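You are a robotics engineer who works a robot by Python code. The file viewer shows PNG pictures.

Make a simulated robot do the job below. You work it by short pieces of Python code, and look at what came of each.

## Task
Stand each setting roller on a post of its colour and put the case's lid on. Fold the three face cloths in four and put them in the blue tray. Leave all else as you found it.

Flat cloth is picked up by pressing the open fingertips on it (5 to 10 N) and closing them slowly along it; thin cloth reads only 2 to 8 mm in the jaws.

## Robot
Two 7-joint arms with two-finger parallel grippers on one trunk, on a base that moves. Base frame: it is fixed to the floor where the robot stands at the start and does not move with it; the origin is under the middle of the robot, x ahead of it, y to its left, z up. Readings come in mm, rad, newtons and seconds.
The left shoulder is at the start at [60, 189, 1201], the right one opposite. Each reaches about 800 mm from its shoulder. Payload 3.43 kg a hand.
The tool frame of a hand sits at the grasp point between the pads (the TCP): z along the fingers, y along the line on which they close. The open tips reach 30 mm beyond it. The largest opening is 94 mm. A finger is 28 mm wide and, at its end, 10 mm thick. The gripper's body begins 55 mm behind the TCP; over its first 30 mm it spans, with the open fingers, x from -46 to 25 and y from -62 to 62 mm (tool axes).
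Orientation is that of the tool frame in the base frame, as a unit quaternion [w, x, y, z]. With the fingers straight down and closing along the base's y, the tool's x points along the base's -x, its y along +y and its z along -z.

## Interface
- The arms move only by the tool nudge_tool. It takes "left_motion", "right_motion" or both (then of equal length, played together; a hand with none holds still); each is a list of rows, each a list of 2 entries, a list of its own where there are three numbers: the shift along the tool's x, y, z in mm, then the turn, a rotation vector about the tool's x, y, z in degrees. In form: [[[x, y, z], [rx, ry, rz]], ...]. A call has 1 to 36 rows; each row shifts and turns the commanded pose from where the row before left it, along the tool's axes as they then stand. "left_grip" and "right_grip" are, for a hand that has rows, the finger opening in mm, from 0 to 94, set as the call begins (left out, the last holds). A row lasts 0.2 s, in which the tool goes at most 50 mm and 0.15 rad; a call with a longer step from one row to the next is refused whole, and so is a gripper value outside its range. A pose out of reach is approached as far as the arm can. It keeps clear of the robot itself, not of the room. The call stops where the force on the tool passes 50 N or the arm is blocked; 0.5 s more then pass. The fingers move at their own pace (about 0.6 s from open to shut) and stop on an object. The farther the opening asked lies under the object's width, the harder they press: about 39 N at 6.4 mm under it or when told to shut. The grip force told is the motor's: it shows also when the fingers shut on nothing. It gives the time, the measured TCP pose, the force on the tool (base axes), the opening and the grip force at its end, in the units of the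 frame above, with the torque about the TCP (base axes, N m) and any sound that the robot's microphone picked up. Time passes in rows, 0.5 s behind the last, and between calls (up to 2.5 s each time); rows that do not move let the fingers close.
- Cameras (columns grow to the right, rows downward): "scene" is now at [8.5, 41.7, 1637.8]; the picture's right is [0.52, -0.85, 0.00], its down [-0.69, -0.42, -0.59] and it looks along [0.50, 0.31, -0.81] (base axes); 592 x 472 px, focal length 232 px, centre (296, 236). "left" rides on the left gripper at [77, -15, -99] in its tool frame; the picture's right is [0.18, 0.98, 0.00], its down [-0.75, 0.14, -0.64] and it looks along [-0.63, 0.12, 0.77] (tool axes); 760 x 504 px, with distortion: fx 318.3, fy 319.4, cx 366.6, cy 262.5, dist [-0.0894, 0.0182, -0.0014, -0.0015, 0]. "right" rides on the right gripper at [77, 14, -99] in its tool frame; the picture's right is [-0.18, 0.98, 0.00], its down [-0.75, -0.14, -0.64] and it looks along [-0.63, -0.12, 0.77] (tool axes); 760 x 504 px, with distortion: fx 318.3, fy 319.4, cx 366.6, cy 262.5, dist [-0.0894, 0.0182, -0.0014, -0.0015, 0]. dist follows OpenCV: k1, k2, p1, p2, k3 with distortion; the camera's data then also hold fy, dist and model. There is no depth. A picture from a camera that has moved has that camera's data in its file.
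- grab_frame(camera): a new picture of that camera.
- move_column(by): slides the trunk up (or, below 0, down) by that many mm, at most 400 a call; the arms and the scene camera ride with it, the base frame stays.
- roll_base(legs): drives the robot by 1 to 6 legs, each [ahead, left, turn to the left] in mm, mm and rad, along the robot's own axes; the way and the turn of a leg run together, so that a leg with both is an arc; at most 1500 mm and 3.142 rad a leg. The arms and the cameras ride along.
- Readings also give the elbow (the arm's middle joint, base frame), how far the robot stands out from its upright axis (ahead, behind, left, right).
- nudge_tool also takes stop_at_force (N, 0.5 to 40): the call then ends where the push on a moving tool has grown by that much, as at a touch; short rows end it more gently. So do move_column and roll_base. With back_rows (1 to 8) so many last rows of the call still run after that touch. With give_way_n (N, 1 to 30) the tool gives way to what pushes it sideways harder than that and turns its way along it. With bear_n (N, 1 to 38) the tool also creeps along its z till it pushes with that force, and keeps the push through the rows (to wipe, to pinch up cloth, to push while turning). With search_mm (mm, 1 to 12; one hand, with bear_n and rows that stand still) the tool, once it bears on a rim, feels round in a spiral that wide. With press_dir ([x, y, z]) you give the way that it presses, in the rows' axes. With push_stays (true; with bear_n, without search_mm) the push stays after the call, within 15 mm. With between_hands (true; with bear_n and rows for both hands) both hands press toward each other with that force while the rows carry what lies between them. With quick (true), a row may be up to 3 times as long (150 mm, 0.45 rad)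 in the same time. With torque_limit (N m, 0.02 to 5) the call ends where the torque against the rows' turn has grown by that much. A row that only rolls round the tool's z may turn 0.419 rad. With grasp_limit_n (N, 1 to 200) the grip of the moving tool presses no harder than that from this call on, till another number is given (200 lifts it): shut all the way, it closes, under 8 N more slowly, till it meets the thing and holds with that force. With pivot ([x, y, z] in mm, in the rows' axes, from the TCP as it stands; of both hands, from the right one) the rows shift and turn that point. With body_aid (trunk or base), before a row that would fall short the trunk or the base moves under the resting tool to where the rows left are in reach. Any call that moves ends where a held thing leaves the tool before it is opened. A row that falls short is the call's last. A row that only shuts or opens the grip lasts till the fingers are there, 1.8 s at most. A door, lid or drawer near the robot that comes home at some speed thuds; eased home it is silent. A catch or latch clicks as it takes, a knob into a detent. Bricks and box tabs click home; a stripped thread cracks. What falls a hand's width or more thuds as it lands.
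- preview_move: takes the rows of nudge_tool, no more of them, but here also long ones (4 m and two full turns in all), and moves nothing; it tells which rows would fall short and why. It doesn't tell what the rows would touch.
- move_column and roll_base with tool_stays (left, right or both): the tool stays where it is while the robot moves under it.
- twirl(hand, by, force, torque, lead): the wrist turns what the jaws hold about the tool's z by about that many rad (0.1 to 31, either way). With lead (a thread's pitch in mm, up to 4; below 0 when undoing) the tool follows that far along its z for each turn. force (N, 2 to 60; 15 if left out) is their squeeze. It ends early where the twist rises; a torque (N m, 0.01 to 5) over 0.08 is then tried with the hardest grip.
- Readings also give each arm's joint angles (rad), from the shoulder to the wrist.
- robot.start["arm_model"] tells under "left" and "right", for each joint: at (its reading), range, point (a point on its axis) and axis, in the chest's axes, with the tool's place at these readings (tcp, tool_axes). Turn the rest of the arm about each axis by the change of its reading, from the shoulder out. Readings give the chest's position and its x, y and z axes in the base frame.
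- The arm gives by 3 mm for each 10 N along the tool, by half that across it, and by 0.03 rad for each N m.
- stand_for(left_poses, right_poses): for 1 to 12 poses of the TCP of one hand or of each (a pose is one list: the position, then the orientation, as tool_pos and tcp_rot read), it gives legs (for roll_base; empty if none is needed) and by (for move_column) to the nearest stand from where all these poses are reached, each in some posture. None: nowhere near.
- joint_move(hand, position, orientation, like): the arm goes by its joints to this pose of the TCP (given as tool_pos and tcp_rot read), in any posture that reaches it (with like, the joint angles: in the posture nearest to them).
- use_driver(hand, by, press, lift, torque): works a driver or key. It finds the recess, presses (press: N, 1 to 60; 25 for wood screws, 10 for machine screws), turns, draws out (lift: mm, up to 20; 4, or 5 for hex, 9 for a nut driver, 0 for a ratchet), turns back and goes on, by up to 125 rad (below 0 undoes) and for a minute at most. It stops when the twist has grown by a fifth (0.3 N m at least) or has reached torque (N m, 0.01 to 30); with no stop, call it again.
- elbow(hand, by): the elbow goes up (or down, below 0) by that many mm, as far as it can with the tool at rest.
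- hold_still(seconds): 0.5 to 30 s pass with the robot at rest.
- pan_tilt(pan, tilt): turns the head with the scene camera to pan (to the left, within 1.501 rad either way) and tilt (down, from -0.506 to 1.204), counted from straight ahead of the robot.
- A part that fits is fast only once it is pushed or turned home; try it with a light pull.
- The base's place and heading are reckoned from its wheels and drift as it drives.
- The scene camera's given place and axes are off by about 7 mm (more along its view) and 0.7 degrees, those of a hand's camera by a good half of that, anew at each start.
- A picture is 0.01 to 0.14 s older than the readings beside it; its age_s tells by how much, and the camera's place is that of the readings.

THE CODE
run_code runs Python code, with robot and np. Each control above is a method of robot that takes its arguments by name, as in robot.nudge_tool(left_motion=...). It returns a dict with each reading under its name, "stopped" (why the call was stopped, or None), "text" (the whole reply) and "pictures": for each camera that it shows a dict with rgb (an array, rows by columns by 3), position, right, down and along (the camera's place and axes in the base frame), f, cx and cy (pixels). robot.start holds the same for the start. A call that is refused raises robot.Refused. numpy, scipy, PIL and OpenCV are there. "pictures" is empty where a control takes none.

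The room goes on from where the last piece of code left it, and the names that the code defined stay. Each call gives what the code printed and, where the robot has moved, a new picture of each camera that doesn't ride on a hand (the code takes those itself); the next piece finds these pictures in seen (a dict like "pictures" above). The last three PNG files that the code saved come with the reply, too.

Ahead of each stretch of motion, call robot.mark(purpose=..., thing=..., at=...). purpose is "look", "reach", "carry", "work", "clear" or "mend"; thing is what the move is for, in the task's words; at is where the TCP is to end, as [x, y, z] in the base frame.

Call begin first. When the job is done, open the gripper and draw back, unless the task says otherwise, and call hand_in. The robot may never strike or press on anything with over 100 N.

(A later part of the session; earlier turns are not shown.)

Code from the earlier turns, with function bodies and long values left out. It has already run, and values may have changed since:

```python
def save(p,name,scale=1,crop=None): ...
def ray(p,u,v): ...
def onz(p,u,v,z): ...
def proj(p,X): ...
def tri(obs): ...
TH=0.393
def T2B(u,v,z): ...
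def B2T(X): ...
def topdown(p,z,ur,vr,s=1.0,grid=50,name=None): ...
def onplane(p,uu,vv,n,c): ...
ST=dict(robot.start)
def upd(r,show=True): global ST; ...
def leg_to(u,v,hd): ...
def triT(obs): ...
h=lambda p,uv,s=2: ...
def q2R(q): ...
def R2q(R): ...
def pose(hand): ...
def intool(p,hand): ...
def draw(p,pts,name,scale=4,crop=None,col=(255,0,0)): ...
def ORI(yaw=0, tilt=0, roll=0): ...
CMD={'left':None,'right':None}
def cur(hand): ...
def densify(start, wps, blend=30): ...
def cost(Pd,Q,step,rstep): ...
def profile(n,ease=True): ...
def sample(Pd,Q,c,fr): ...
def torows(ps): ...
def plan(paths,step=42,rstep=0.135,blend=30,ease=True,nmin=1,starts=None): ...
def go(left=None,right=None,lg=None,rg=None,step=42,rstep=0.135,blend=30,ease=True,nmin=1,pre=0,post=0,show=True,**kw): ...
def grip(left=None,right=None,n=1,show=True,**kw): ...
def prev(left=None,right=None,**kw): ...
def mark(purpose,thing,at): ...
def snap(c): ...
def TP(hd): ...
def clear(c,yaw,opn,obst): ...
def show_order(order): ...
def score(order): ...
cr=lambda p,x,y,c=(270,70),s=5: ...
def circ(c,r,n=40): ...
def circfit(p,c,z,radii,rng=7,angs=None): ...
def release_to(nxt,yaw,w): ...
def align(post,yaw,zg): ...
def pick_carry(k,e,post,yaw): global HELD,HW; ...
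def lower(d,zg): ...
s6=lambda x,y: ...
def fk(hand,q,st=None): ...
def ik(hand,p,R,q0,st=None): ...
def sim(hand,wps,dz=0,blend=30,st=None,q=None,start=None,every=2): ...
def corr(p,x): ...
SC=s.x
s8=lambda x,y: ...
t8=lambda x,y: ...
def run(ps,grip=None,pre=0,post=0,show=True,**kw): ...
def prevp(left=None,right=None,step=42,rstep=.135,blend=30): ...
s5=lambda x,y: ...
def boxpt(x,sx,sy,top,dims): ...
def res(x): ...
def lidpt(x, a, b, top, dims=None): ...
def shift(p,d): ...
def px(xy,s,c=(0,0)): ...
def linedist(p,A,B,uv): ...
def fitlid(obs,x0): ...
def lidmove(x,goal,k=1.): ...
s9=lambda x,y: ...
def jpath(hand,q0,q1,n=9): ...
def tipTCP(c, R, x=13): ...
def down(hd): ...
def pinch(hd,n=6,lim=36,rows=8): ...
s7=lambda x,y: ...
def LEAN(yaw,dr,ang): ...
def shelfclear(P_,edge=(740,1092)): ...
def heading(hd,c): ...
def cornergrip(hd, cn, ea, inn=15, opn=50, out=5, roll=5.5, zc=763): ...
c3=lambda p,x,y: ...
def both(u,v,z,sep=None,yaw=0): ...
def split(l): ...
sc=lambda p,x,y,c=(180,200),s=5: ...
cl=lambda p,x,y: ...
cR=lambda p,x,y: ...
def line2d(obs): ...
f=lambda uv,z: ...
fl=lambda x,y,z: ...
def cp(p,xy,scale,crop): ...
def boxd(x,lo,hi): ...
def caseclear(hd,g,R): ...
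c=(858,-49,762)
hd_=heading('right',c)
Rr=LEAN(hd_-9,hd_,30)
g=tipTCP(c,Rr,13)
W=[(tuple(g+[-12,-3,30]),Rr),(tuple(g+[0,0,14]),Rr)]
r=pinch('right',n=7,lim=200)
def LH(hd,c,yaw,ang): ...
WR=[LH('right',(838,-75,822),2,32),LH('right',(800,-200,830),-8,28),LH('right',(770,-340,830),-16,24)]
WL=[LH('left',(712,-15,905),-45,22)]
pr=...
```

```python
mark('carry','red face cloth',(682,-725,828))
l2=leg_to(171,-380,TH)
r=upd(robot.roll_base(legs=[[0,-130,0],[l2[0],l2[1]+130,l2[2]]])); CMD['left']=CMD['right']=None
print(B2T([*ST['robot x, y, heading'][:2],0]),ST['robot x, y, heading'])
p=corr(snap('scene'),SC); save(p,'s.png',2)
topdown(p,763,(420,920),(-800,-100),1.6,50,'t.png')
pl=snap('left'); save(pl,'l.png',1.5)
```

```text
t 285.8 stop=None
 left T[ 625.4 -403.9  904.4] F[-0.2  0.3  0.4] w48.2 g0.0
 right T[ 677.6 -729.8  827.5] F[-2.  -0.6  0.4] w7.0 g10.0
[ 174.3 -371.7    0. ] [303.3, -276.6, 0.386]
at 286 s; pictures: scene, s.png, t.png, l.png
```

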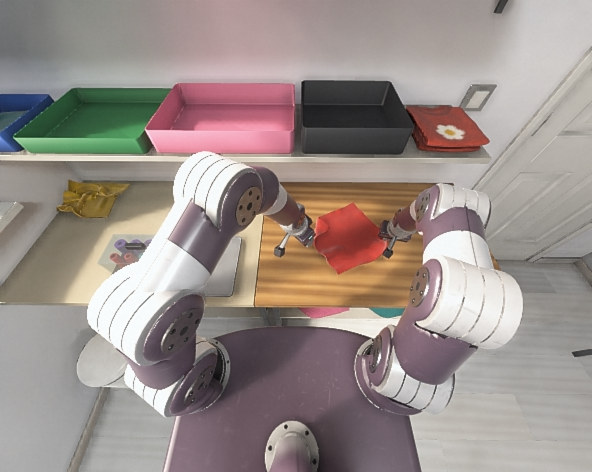

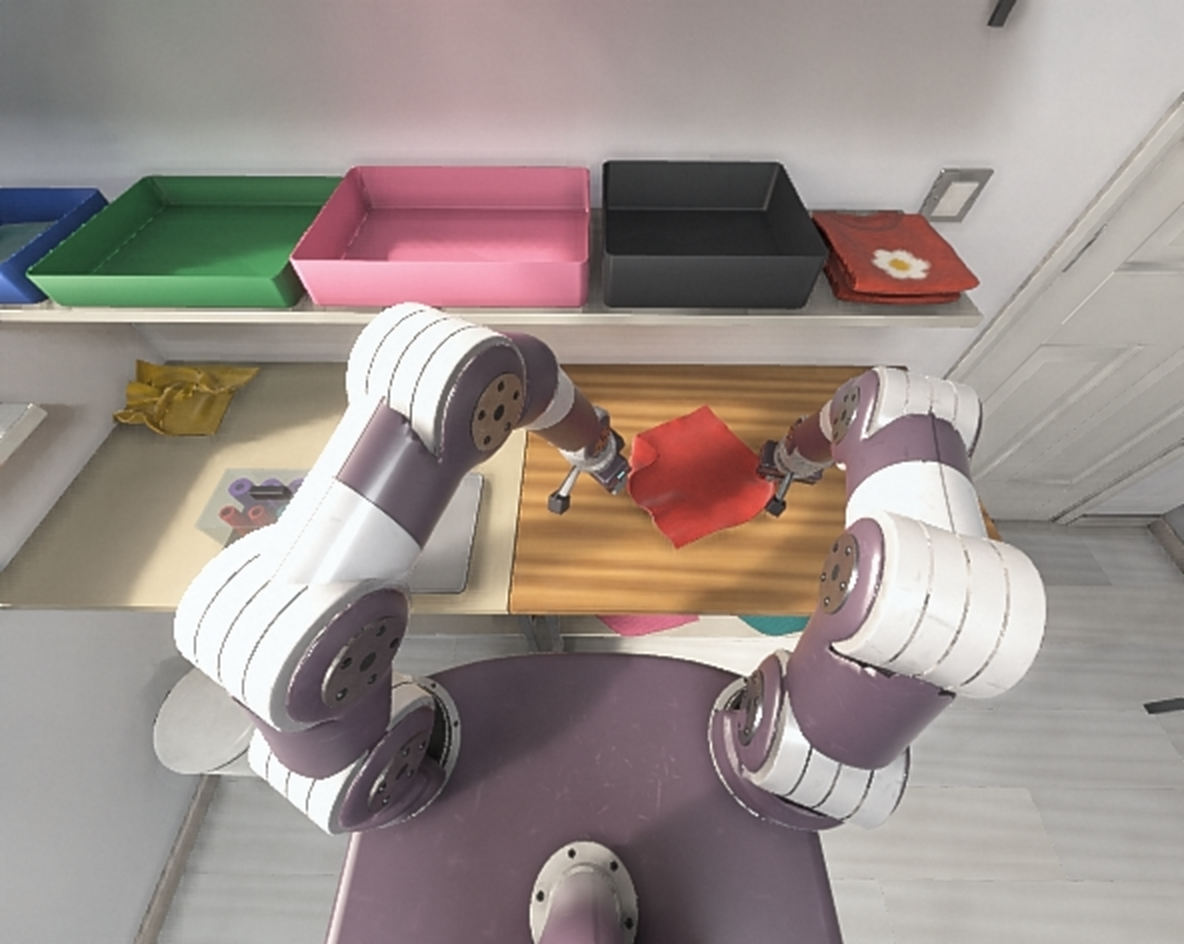

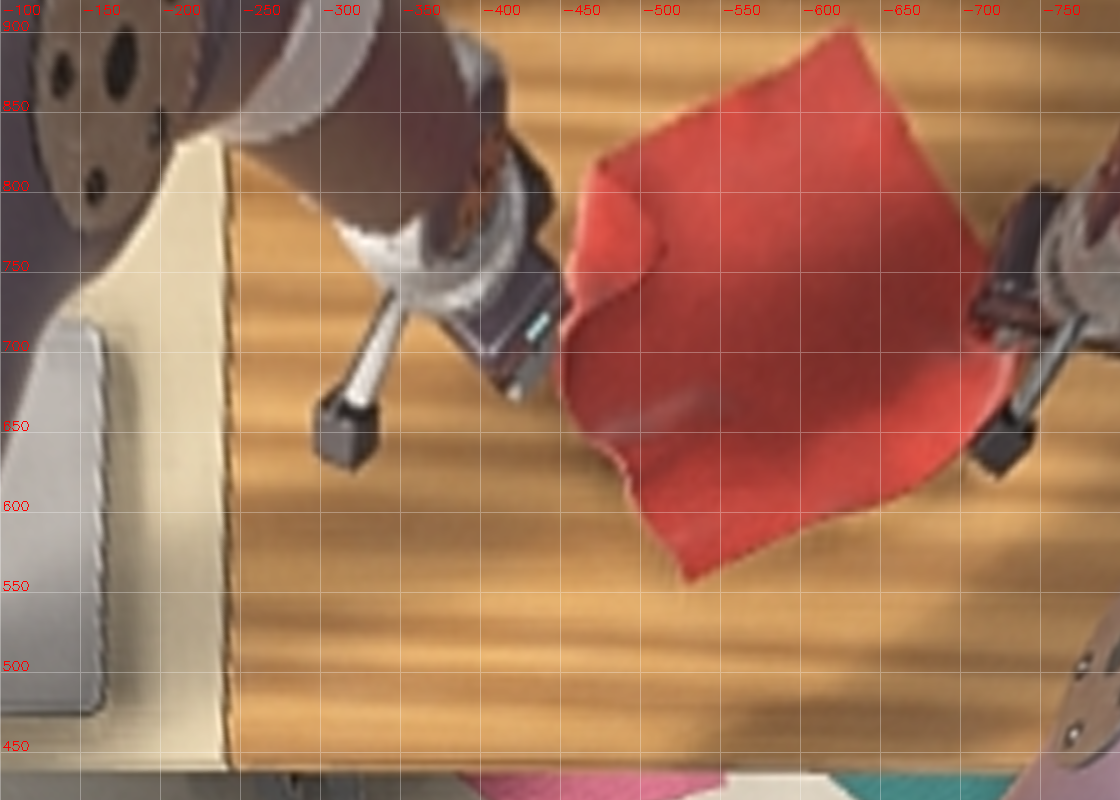

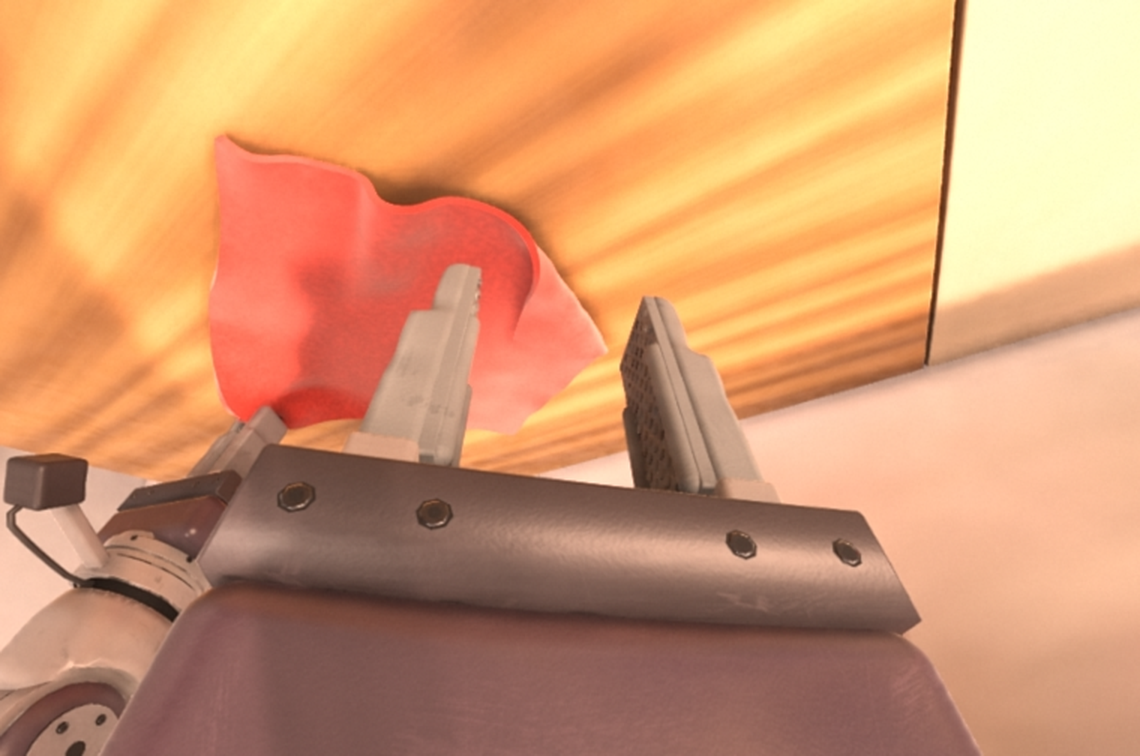

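```python
cn=B2T(onz(*h(pl,(219,137),1.5),763)); e1=B2T(onz(*h(pl,(355,175),1.5),763)); e2=B2T(onz(*h(pl,(216,250),1.5),763))
a1=np.degrees(np.arctan2(*(e1-cn)[[1,0]]));a2=np.degrees(np.arctan2(*(e2-cn)[[1,0]]));print(cn,a1,a2)
dv=lambda a:np.array([np.cos(np.radians(a)),np.sin(np.radians(a)),0])
yw=42
c=cn+13*dv(yw-17)+16*dv(yw-90); Rl=LEAN(yw,heading('left',c),5.5); g=tipTCP(c,Rl,0); print(c,g,heading('left',c))
W=[(tuple(g+[-3,8,60]),Rl),(tuple(g+[0,0,16]),Rl)]
sim('left',W,every=3,blend=15)
if prevp(left=W):
    mark('reach','red face cloth',tuple(g))
    go(left=W,blend=15)
    pl=snap('left'); save(pl,'l.png',1.5)
```

```text
[ 558.4 -527.2  763. ] 31.940400587357342 -66.42124225110611
[ 580.9 -533.6  763. ] [ 578.8 -531.6  792.9] -44.52794217832672
[ 625.4 -403.9  904.4] err 0 q [-49  32  66 162   0  16 -30] elb [ 409.3 -288.6 1308.9] wr [ 558.2 -368.3 1094.8] shelf 125
[ 614.9 -429.3  893.5] err 0 q [-58  35  71 150 -22  27  33] elb [ 406.6 -307.9 1295.4] wr [ 554.7 -405.  1087.9] shelf 133
[ 602.5 -459.2  880.6] err 0 q [-66  43  71 138 -21  40  77] elb [ 408.2 -330.3 1279.2] wr [ 554.8 -444.3 1079.4] shelf 138
[ 590.1 -489.1  867.7] err 0 q [-72  53  67 128 -12  51 113] elb [ 412.  -350.7 1261.9] wr [ 557.8 -478.2 1069.9] shelf 136
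[ 576.9 -523.1  847.4] err 0 q [-76  65  62 117  -1  59 146] elb [ 417.3 -371.8 1237.7] wr [ 560.6 -510.1 1051.4] shelf 136
[ 578.8 -531.6  808.9] err 0 q [-77  78  61 109   1  56 150] elb [ 427.1 -383.4 1206.1] wr [ 564.9 -517.7 1012.9] shelf 144
14 rows: every row is in reach
t 289.3 stop=None
 left T[ 579.  -529.9  808.9] F[0.  0.5 0.4] w48.2 g0.1
 right T[ 678.2 -728.   827.6] F[-2.4 -0.4  0.9] w7.0 g10.1
 | left joints allow a turn about the tool's z of: [4.363, -1.396]
at 289 s; pictures: scene, l.png
```

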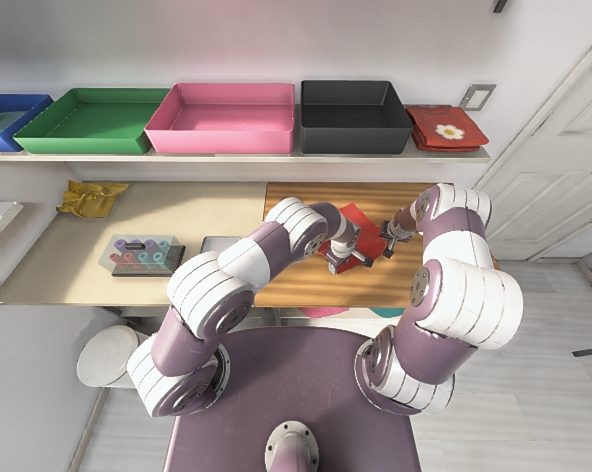

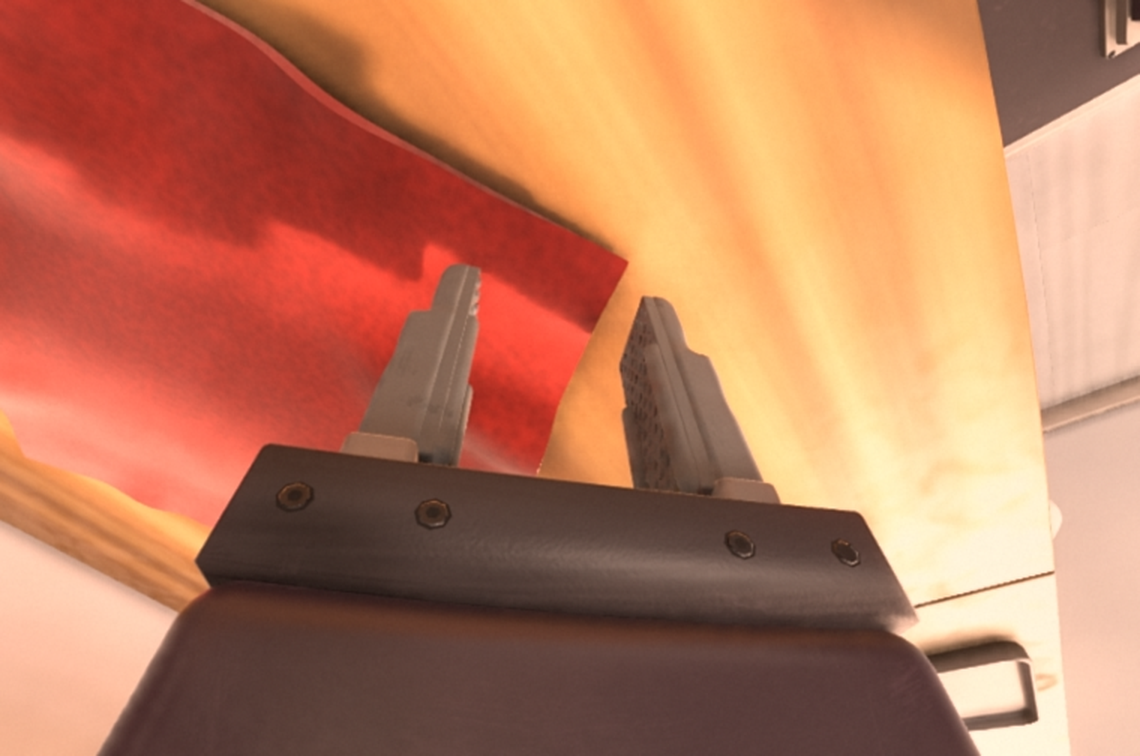

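```python
def intool(hd,X): P_,R_=pose(hd); return np.round(R_.T@(X-P_),1)
cn=onz(*h(pl,(628,262),1.5),763); e1=onz(*h(pl,(575,370),1.5),763)
Pg=T2B(*g); print(B2T(cn),Rl.T@(cn-Pg),Rl.T@(e1-Pg))
loc=Rl.T@(cn-Pg)
adj=Rl@np.array([loc[0]-12,loc[1]-20,0]); adj=B2T(adj); adj[2]=0; print(adj)
g2=g+adj
go(left=[(tuple(g2+[0,0,8]),Rl),(tuple(g2+[0,0,-8]),Rl)],step=4,stop_at_force=4,ease=False,blend=3)
r=pinch('left',n=6,lim=200)
pl=snap('left'); save(pl,'l.png',1.5)
```

```text
[ 555.5 -530.1  763. ] [16.5 19.5 28. ] [-29.5  12.3  29. ]
[-3.  -3.4  0. ]
t 291.2 stop=stopped in row 7 (left hand): the force on the tool changed by as much as was asked; the commanded pose now lies on the row's line, as far along as the tool got
 left T[ 576.2 -533.1  791.9] F[0.5 0.7 0.5] w48.2 g0.2
 right T[ 678.2 -728.   827.7] F[-2.5 -0.4  1. ] w7.0 g10.8
 | left joints allow a turn about the tool's z of: [4.538, -1.396] | stopped in row 7 (left hand): the force on the tool changed by as much as was asked; the commanded pose now lies on the row's line, as far along as the tool got
t 294.4 stop=None
 left T[ 577.5 -534.6  792.5] F[ 2.5 -3.1  5.7] w4.3 g39.1
 right T[ 677.1 -726.3  827.1] F[-5.7  2.6  0.3] w7.0 g11.4
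 | left joints allow a turn about the tool's z of: [4.538, -1.396]
at 294 s; pictures: scene, l.png
```

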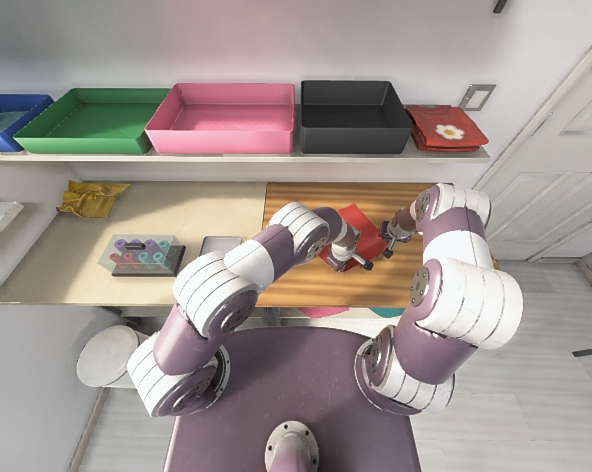

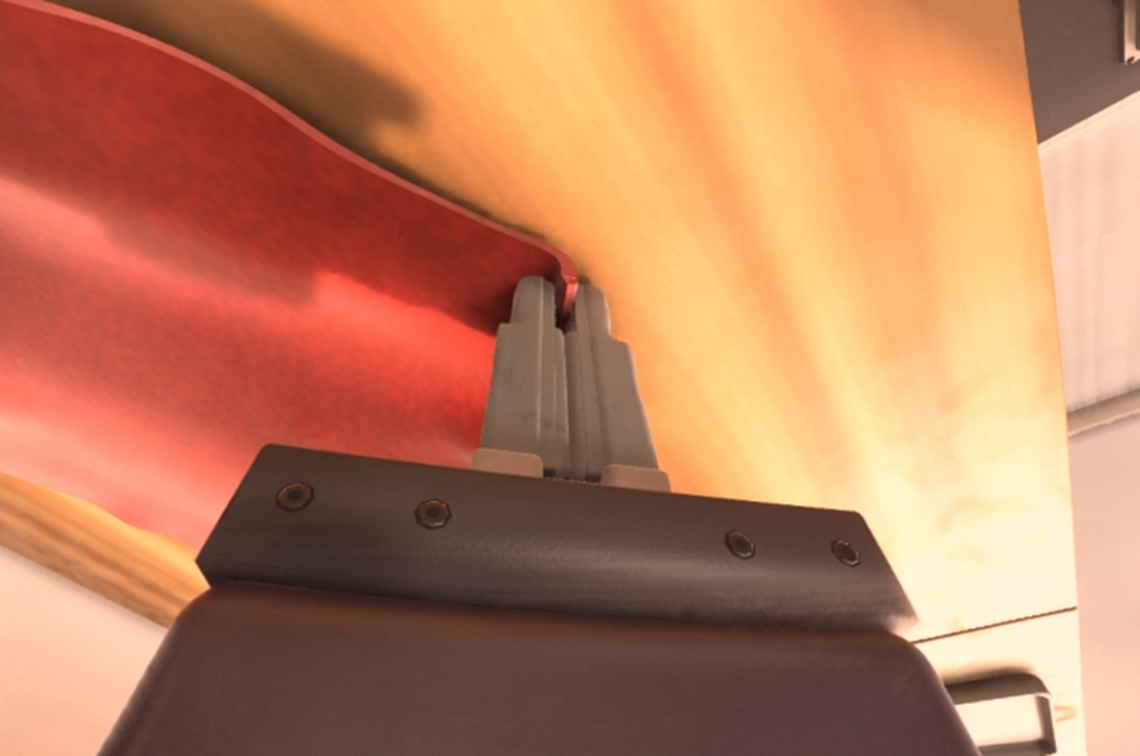

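```python
SEP2=220;V0=-450
def both2(u,z,v=None,sep=None,yaw=0,du=0,lean=0):
    v=V0 if v is None else v; s=(sep or SEP2)/2;d=np.array([-np.sin(np.radians(yaw)),np.cos(np.radians(yaw))])*s
    return ((u+d[0],v+d[1],z),LEAN(17+yaw,-90+yaw,lean)),((u-d[0]+du,v-d[1],z),LEAN(-17+yaw,90+yaw,lean))
L,R_=split([both2(490,945)])
sim('left',L,every=4);sim('right',R_,every=4)
if prevp(left=L,right=R_):
    mark('work','red face cloth',L[-1][0])
    go(left=L,right=R_,step=32)
    r=upd(robot.move_column(by=130)); CMD['left']=CMD['right']=None
    print(ST['chest position'])
    p=corr(snap('scene'),SC); save(p,'s.png',5,(230,200,420,340))
    pl=snap('left'); save(pl,'l.png',1.2)
    pr=snap('right'); save(pr,'r.png',1.2)
```

```text
[ 577.5 -534.6  792.5] err 0 q [-78  83  61 106   2  54 151] elb [ 430.  -384.9 1192.9] wr [ 563.6 -518.7  996.4] shelf 153
[ 531.5 -432.3  872.7] err 0 q [-67  33  75 152   3  49 116] elb [ 395.3 -318.8 1292.6] wr [ 525.8 -423.9 1077.5] shelf 167
[ 490. -340.  945.] err 0 q [-53  -4  74 186   0  58  83] elb [ 337.6 -249.7 1357.3] wr [ 490.1 -340.  1150. ] shelf 202
[ 677.1 -726.3  827.1] err 0 q [ 34  40 104 115  -2  13  -4] elb [ 441.3 -641.3 1229.3] wr [ 599.8 -698.2 1014.9] shelf 112
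[ 578.7 -638.8  889.1] err 0 q [ 19  -4 109 156 -10  34  19] elb [ 377.1 -593.7 1305.6] wr [ 541.2 -625.2 1090.2] shelf 151
[ 490. -560.  945.] err 0 q [ -3 -28  94 189   0  59  32] elb [ 310.6 -563.7 1355.3] wr [ 490. -560. 1150.] shelf 202
8 rows: every row is in reach
t 296.9 stop=None
 left T[ 488.5 -339.1  943.8] F[ 2.4 -5.6 -0.4] w4.2 g39.0
 right T[ 490.3 -559.5  944.2] F[-1.9  6.3  0. ] w7.4 g13.2
 | left joints allow a turn about the tool's z of: [3.84, -2.094] | right joints allow a turn about the tool's z of: [2.618, -3.316]
t 299.2 stop=None
 left T[ 488.9 -339.9 1072.7] F[ 1.7 -4.9 -0.4] w4.2 g39.1
 right T[ 491.4 -559.4 1073.4] F[-2.1  5.4 -0.1] w7.4 g12.4
[302.8, -278.7, 1228.5]
at 301 s; pictures: scene, s.png, l.png, r.png
```

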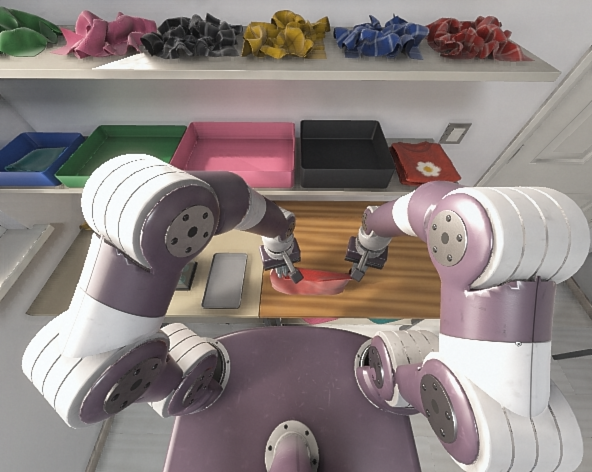

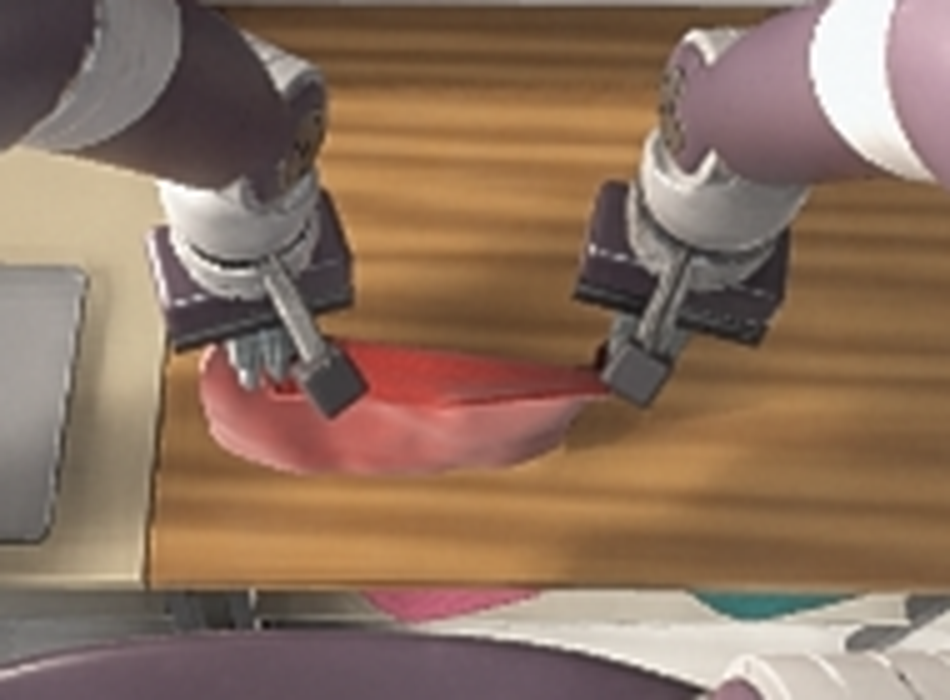

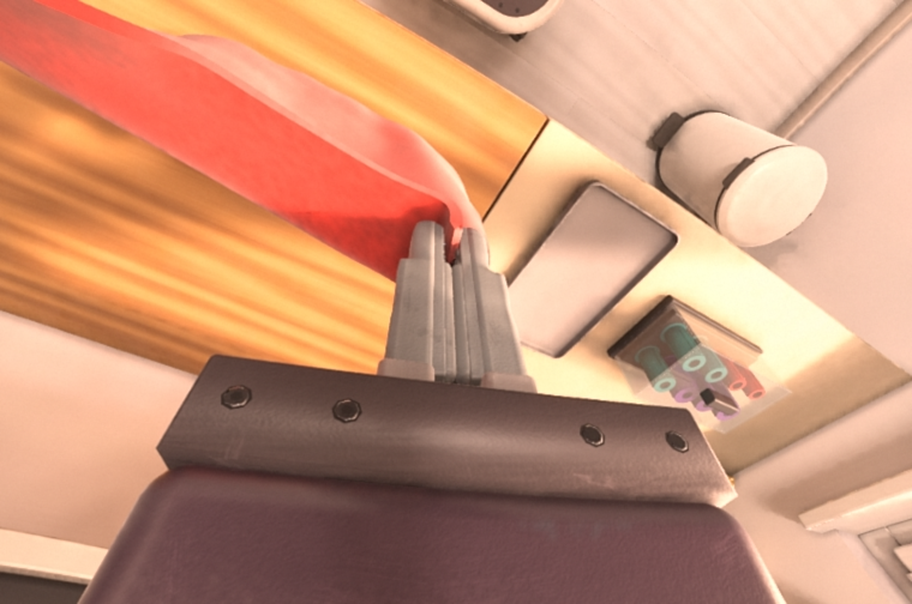

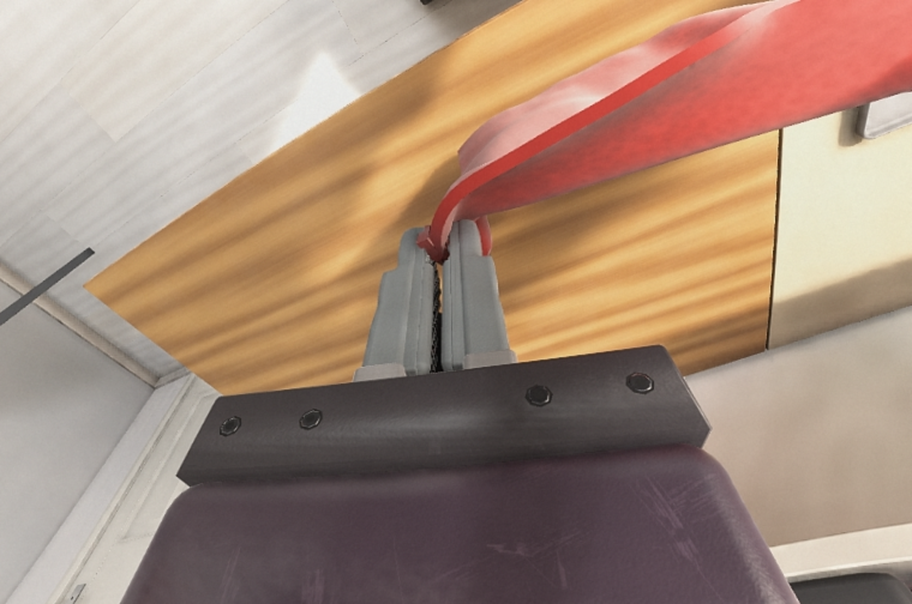

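```python
topdown(p,770,(420,700),(-700,-230),2.4,50,'t.png')
topdown(pl,770,(380,700),(-700,-230),2.4,50,'t2.png')
topdown(pr,770,(380,700),(-700,-230),2.4,50,'t3.png')
CS=(230,200)
print(triT([cp(p,(565,455),5,CS),h(pr,(457,153),1.2)]))
```

```text
(array([ 530.6, -562.4,  796.7]), [1.1, 1.1])
at 301 s; pictures: t.png, t2.png, t3.png
```

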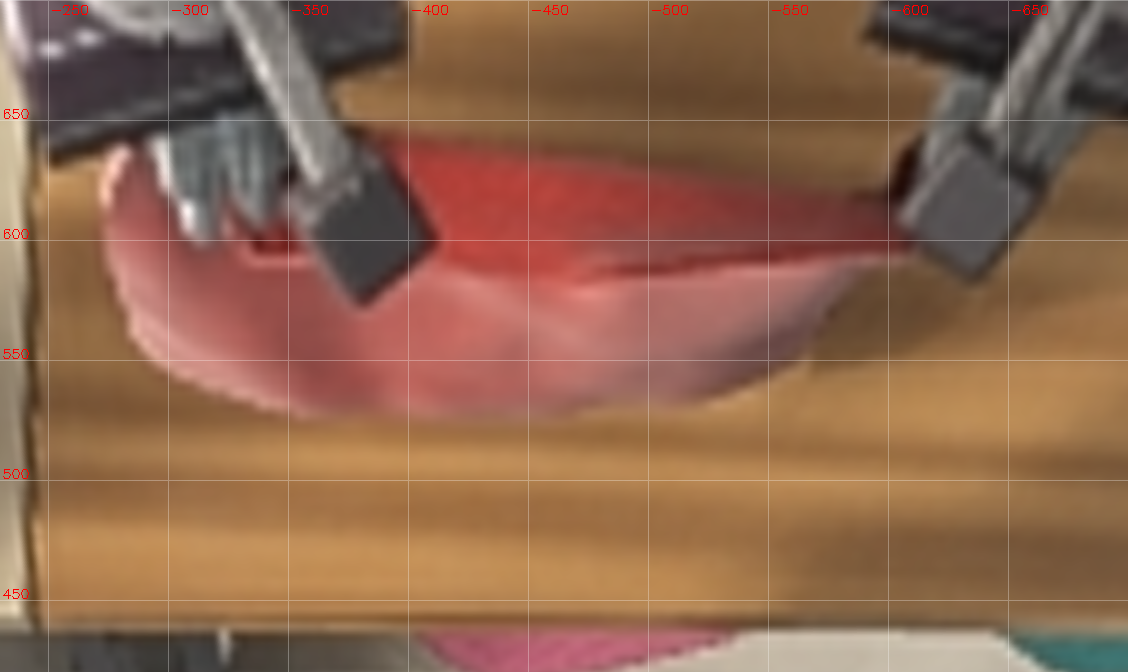

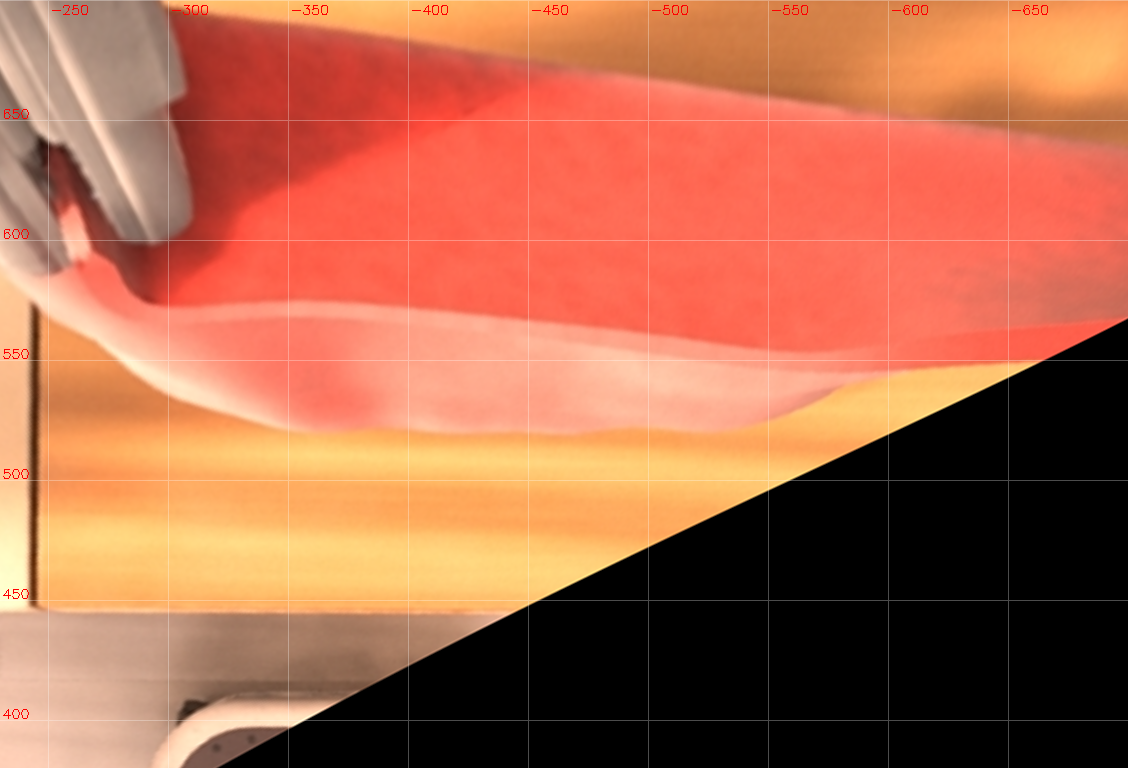

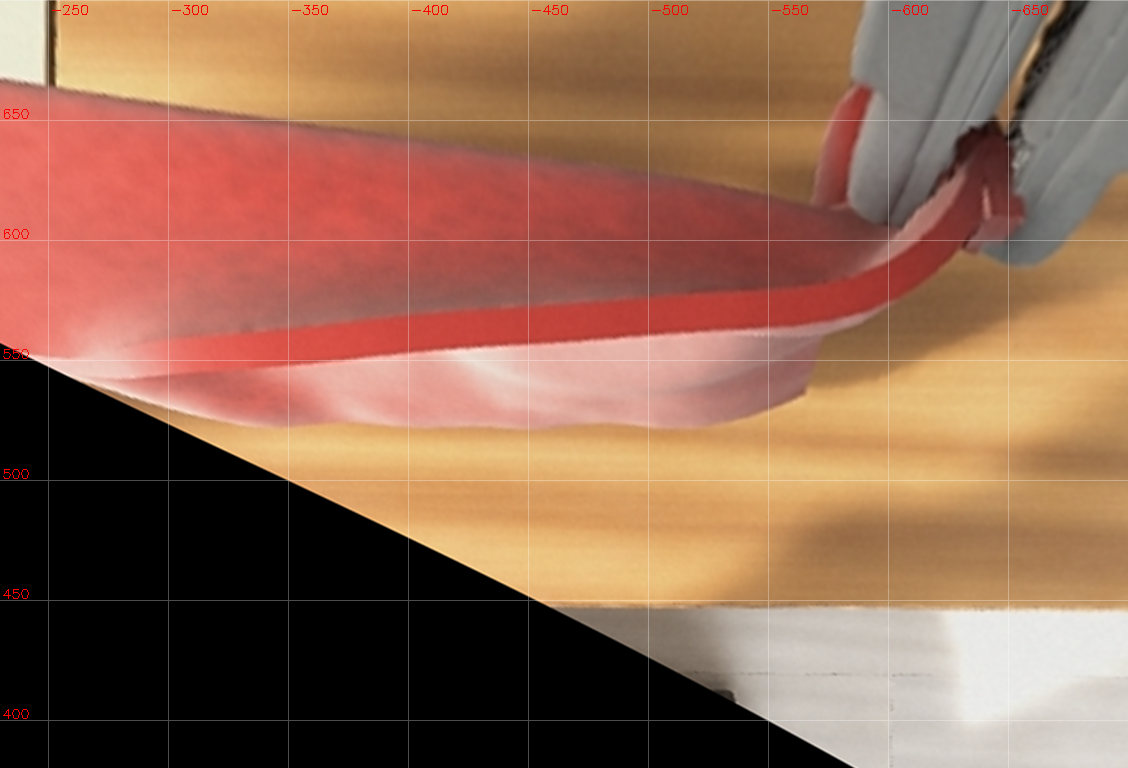

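```python
SEP2=212
L,R_=split([both2(492,1050),both2(520,1024),both2(590,958),both2(655,900),both2(615,886,-446),both2(575,858,-442),both2(555,832,-440)])
if prevp(left=L,right=R_,step=22):
    mark('work','red face cloth',L[-1][0])
    go(left=L,right=R_,step=22,blend=20)
    p=corr(snap('scene'),SC); topdown(p,765,(450,760),(-680,-210),2.4,50,'t.png')
    pl=snap('left'); save(pl,'l.png',1.3)
    pr=snap('right'); save(pr,'r.png',1.3)
```

```text
18 rows: every row is in reach
t 304.5 stop=None
 left T[ 554.8 -331.6  831.9] F[ 0.6 -2.   0. ] w4.2 g39.0
 right T[ 552.7 -546.3  832.6] F[-0.6  2.8  0.1] w7.2 g12.2
 | left joints allow a turn about the tool's z of: [3.84, -2.269] | right joints allow a turn about the tool's z of: [2.618, -3.316]
at 305 s; pictures: scene, t.png, l.png, r.png
```

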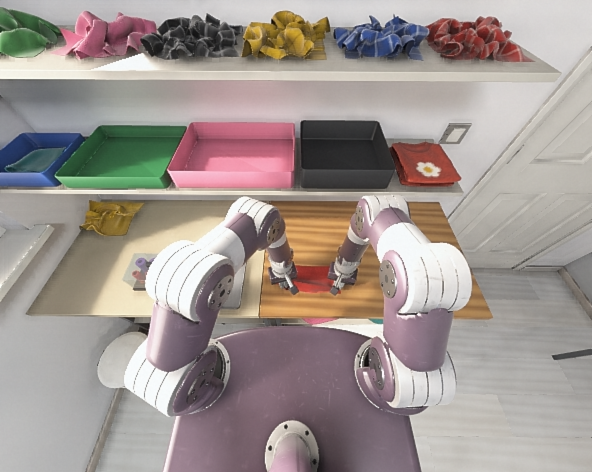

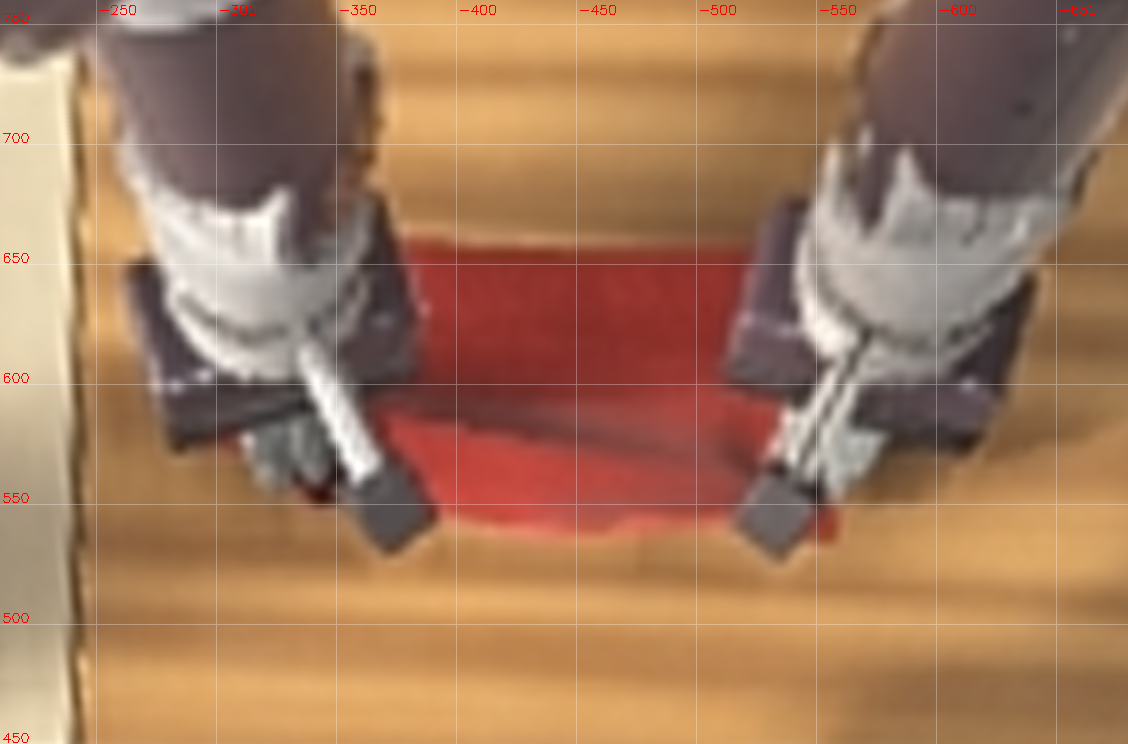

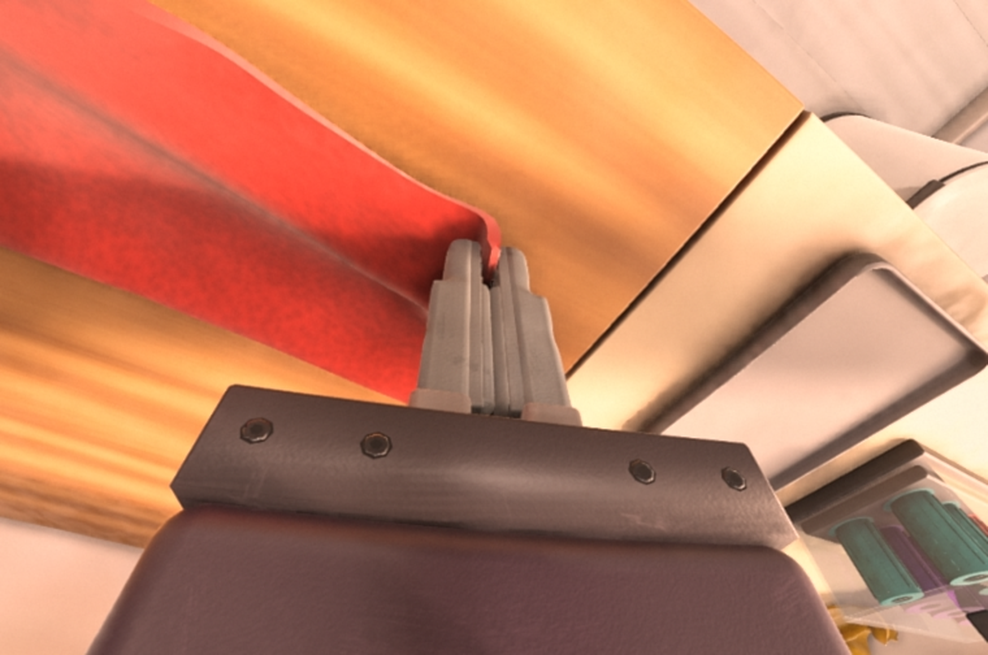

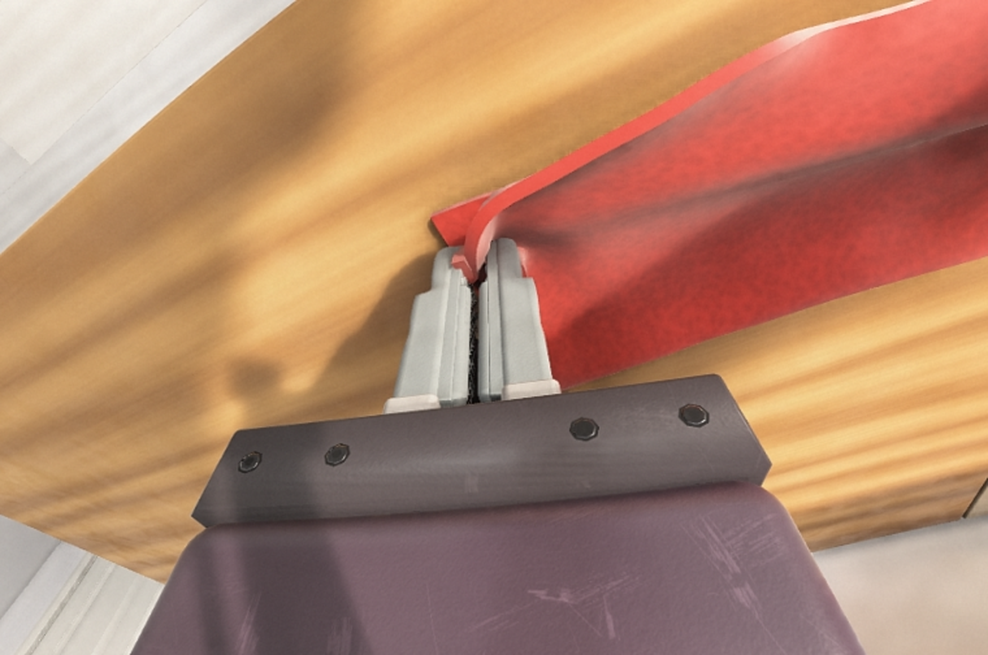

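```python
topdown(pl,763,(480,760),(-520,-220),3,50,'t.png')
topdown(pr,763,(480,760),(-640,-340),3,50,'t2.png')
save(p,'s.png',10,(255,245,375,310))
```

```text
at 305 s; pictures: t.png, t2.png, s.png
```

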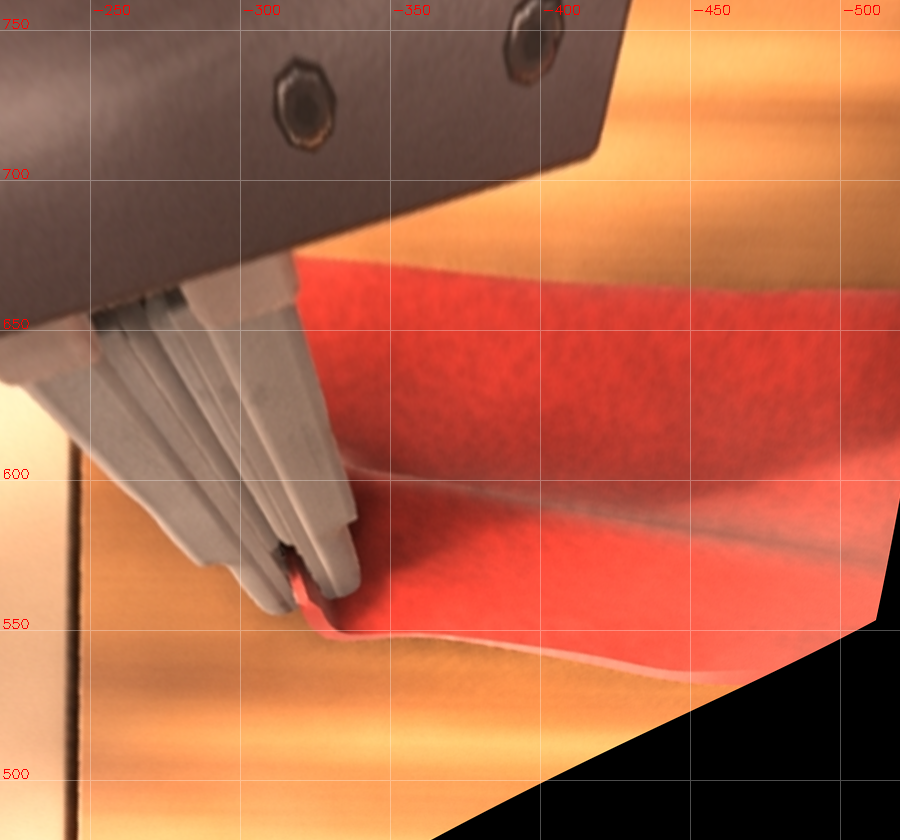

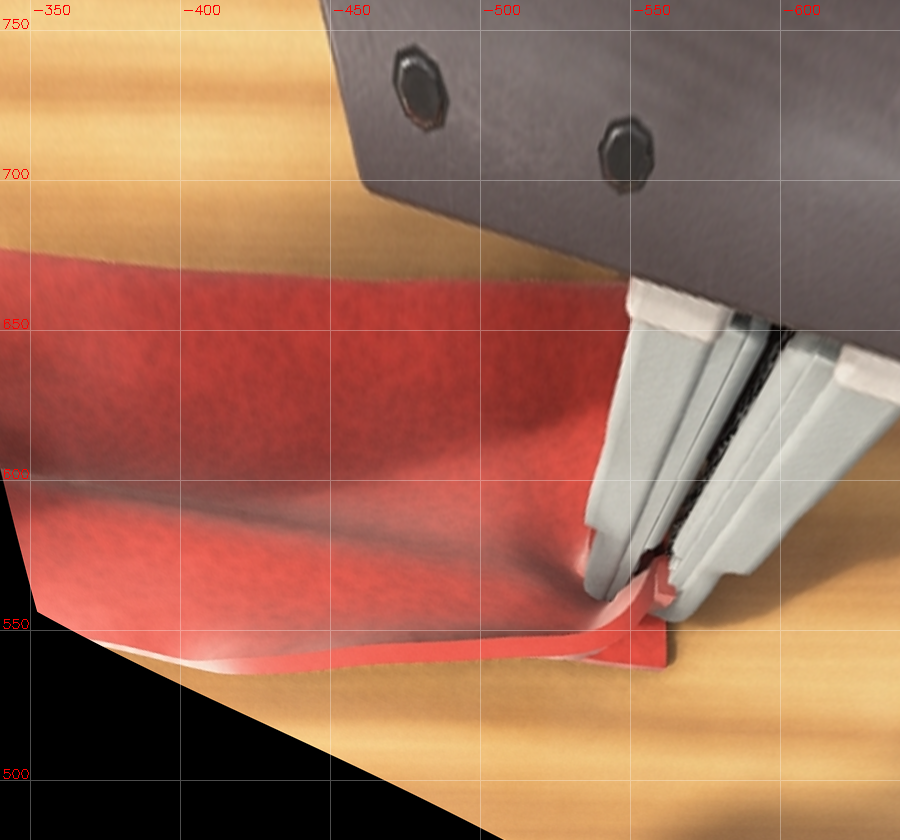

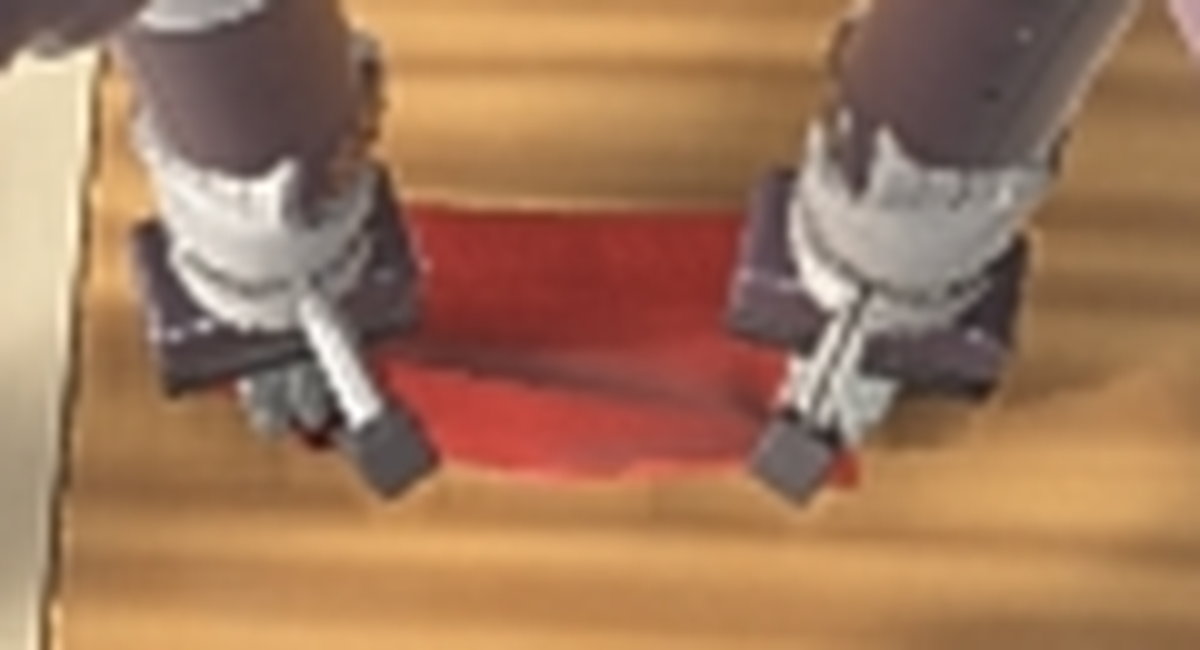

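```python
L=[((596,-337,840),ORI(17))];R_=[((566,-545,832),ORI(-17))]
go(left=L,right=R_,step=20)
p=corr(snap('scene'),SC); topdown(p,763,(450,760),(-680,-210),2.4,50,'t0.png')
pl=snap('left'); save(pl,'l.png',1.3)
pr=snap('right')
topdown(pl,763,(480,760),(-520,-220),3,50,'t.png')
```

```text
t 305.5 stop=None
 left T[ 596.8 -334.5  840.4] F[ 0.4 -2.9 -0.3] w4.2 g38.7
 right T[ 564.6 -545.   831.9] F[-0.4  3.2  0.2] w7.3 g11.9
 | left joints allow a turn about the tool's z of: [3.665, -2.269] | right joints allow a turn about the tool's z of: [2.618, -3.316]
at 306 s; pictures: scene, t0.png, l.png, t.png
```

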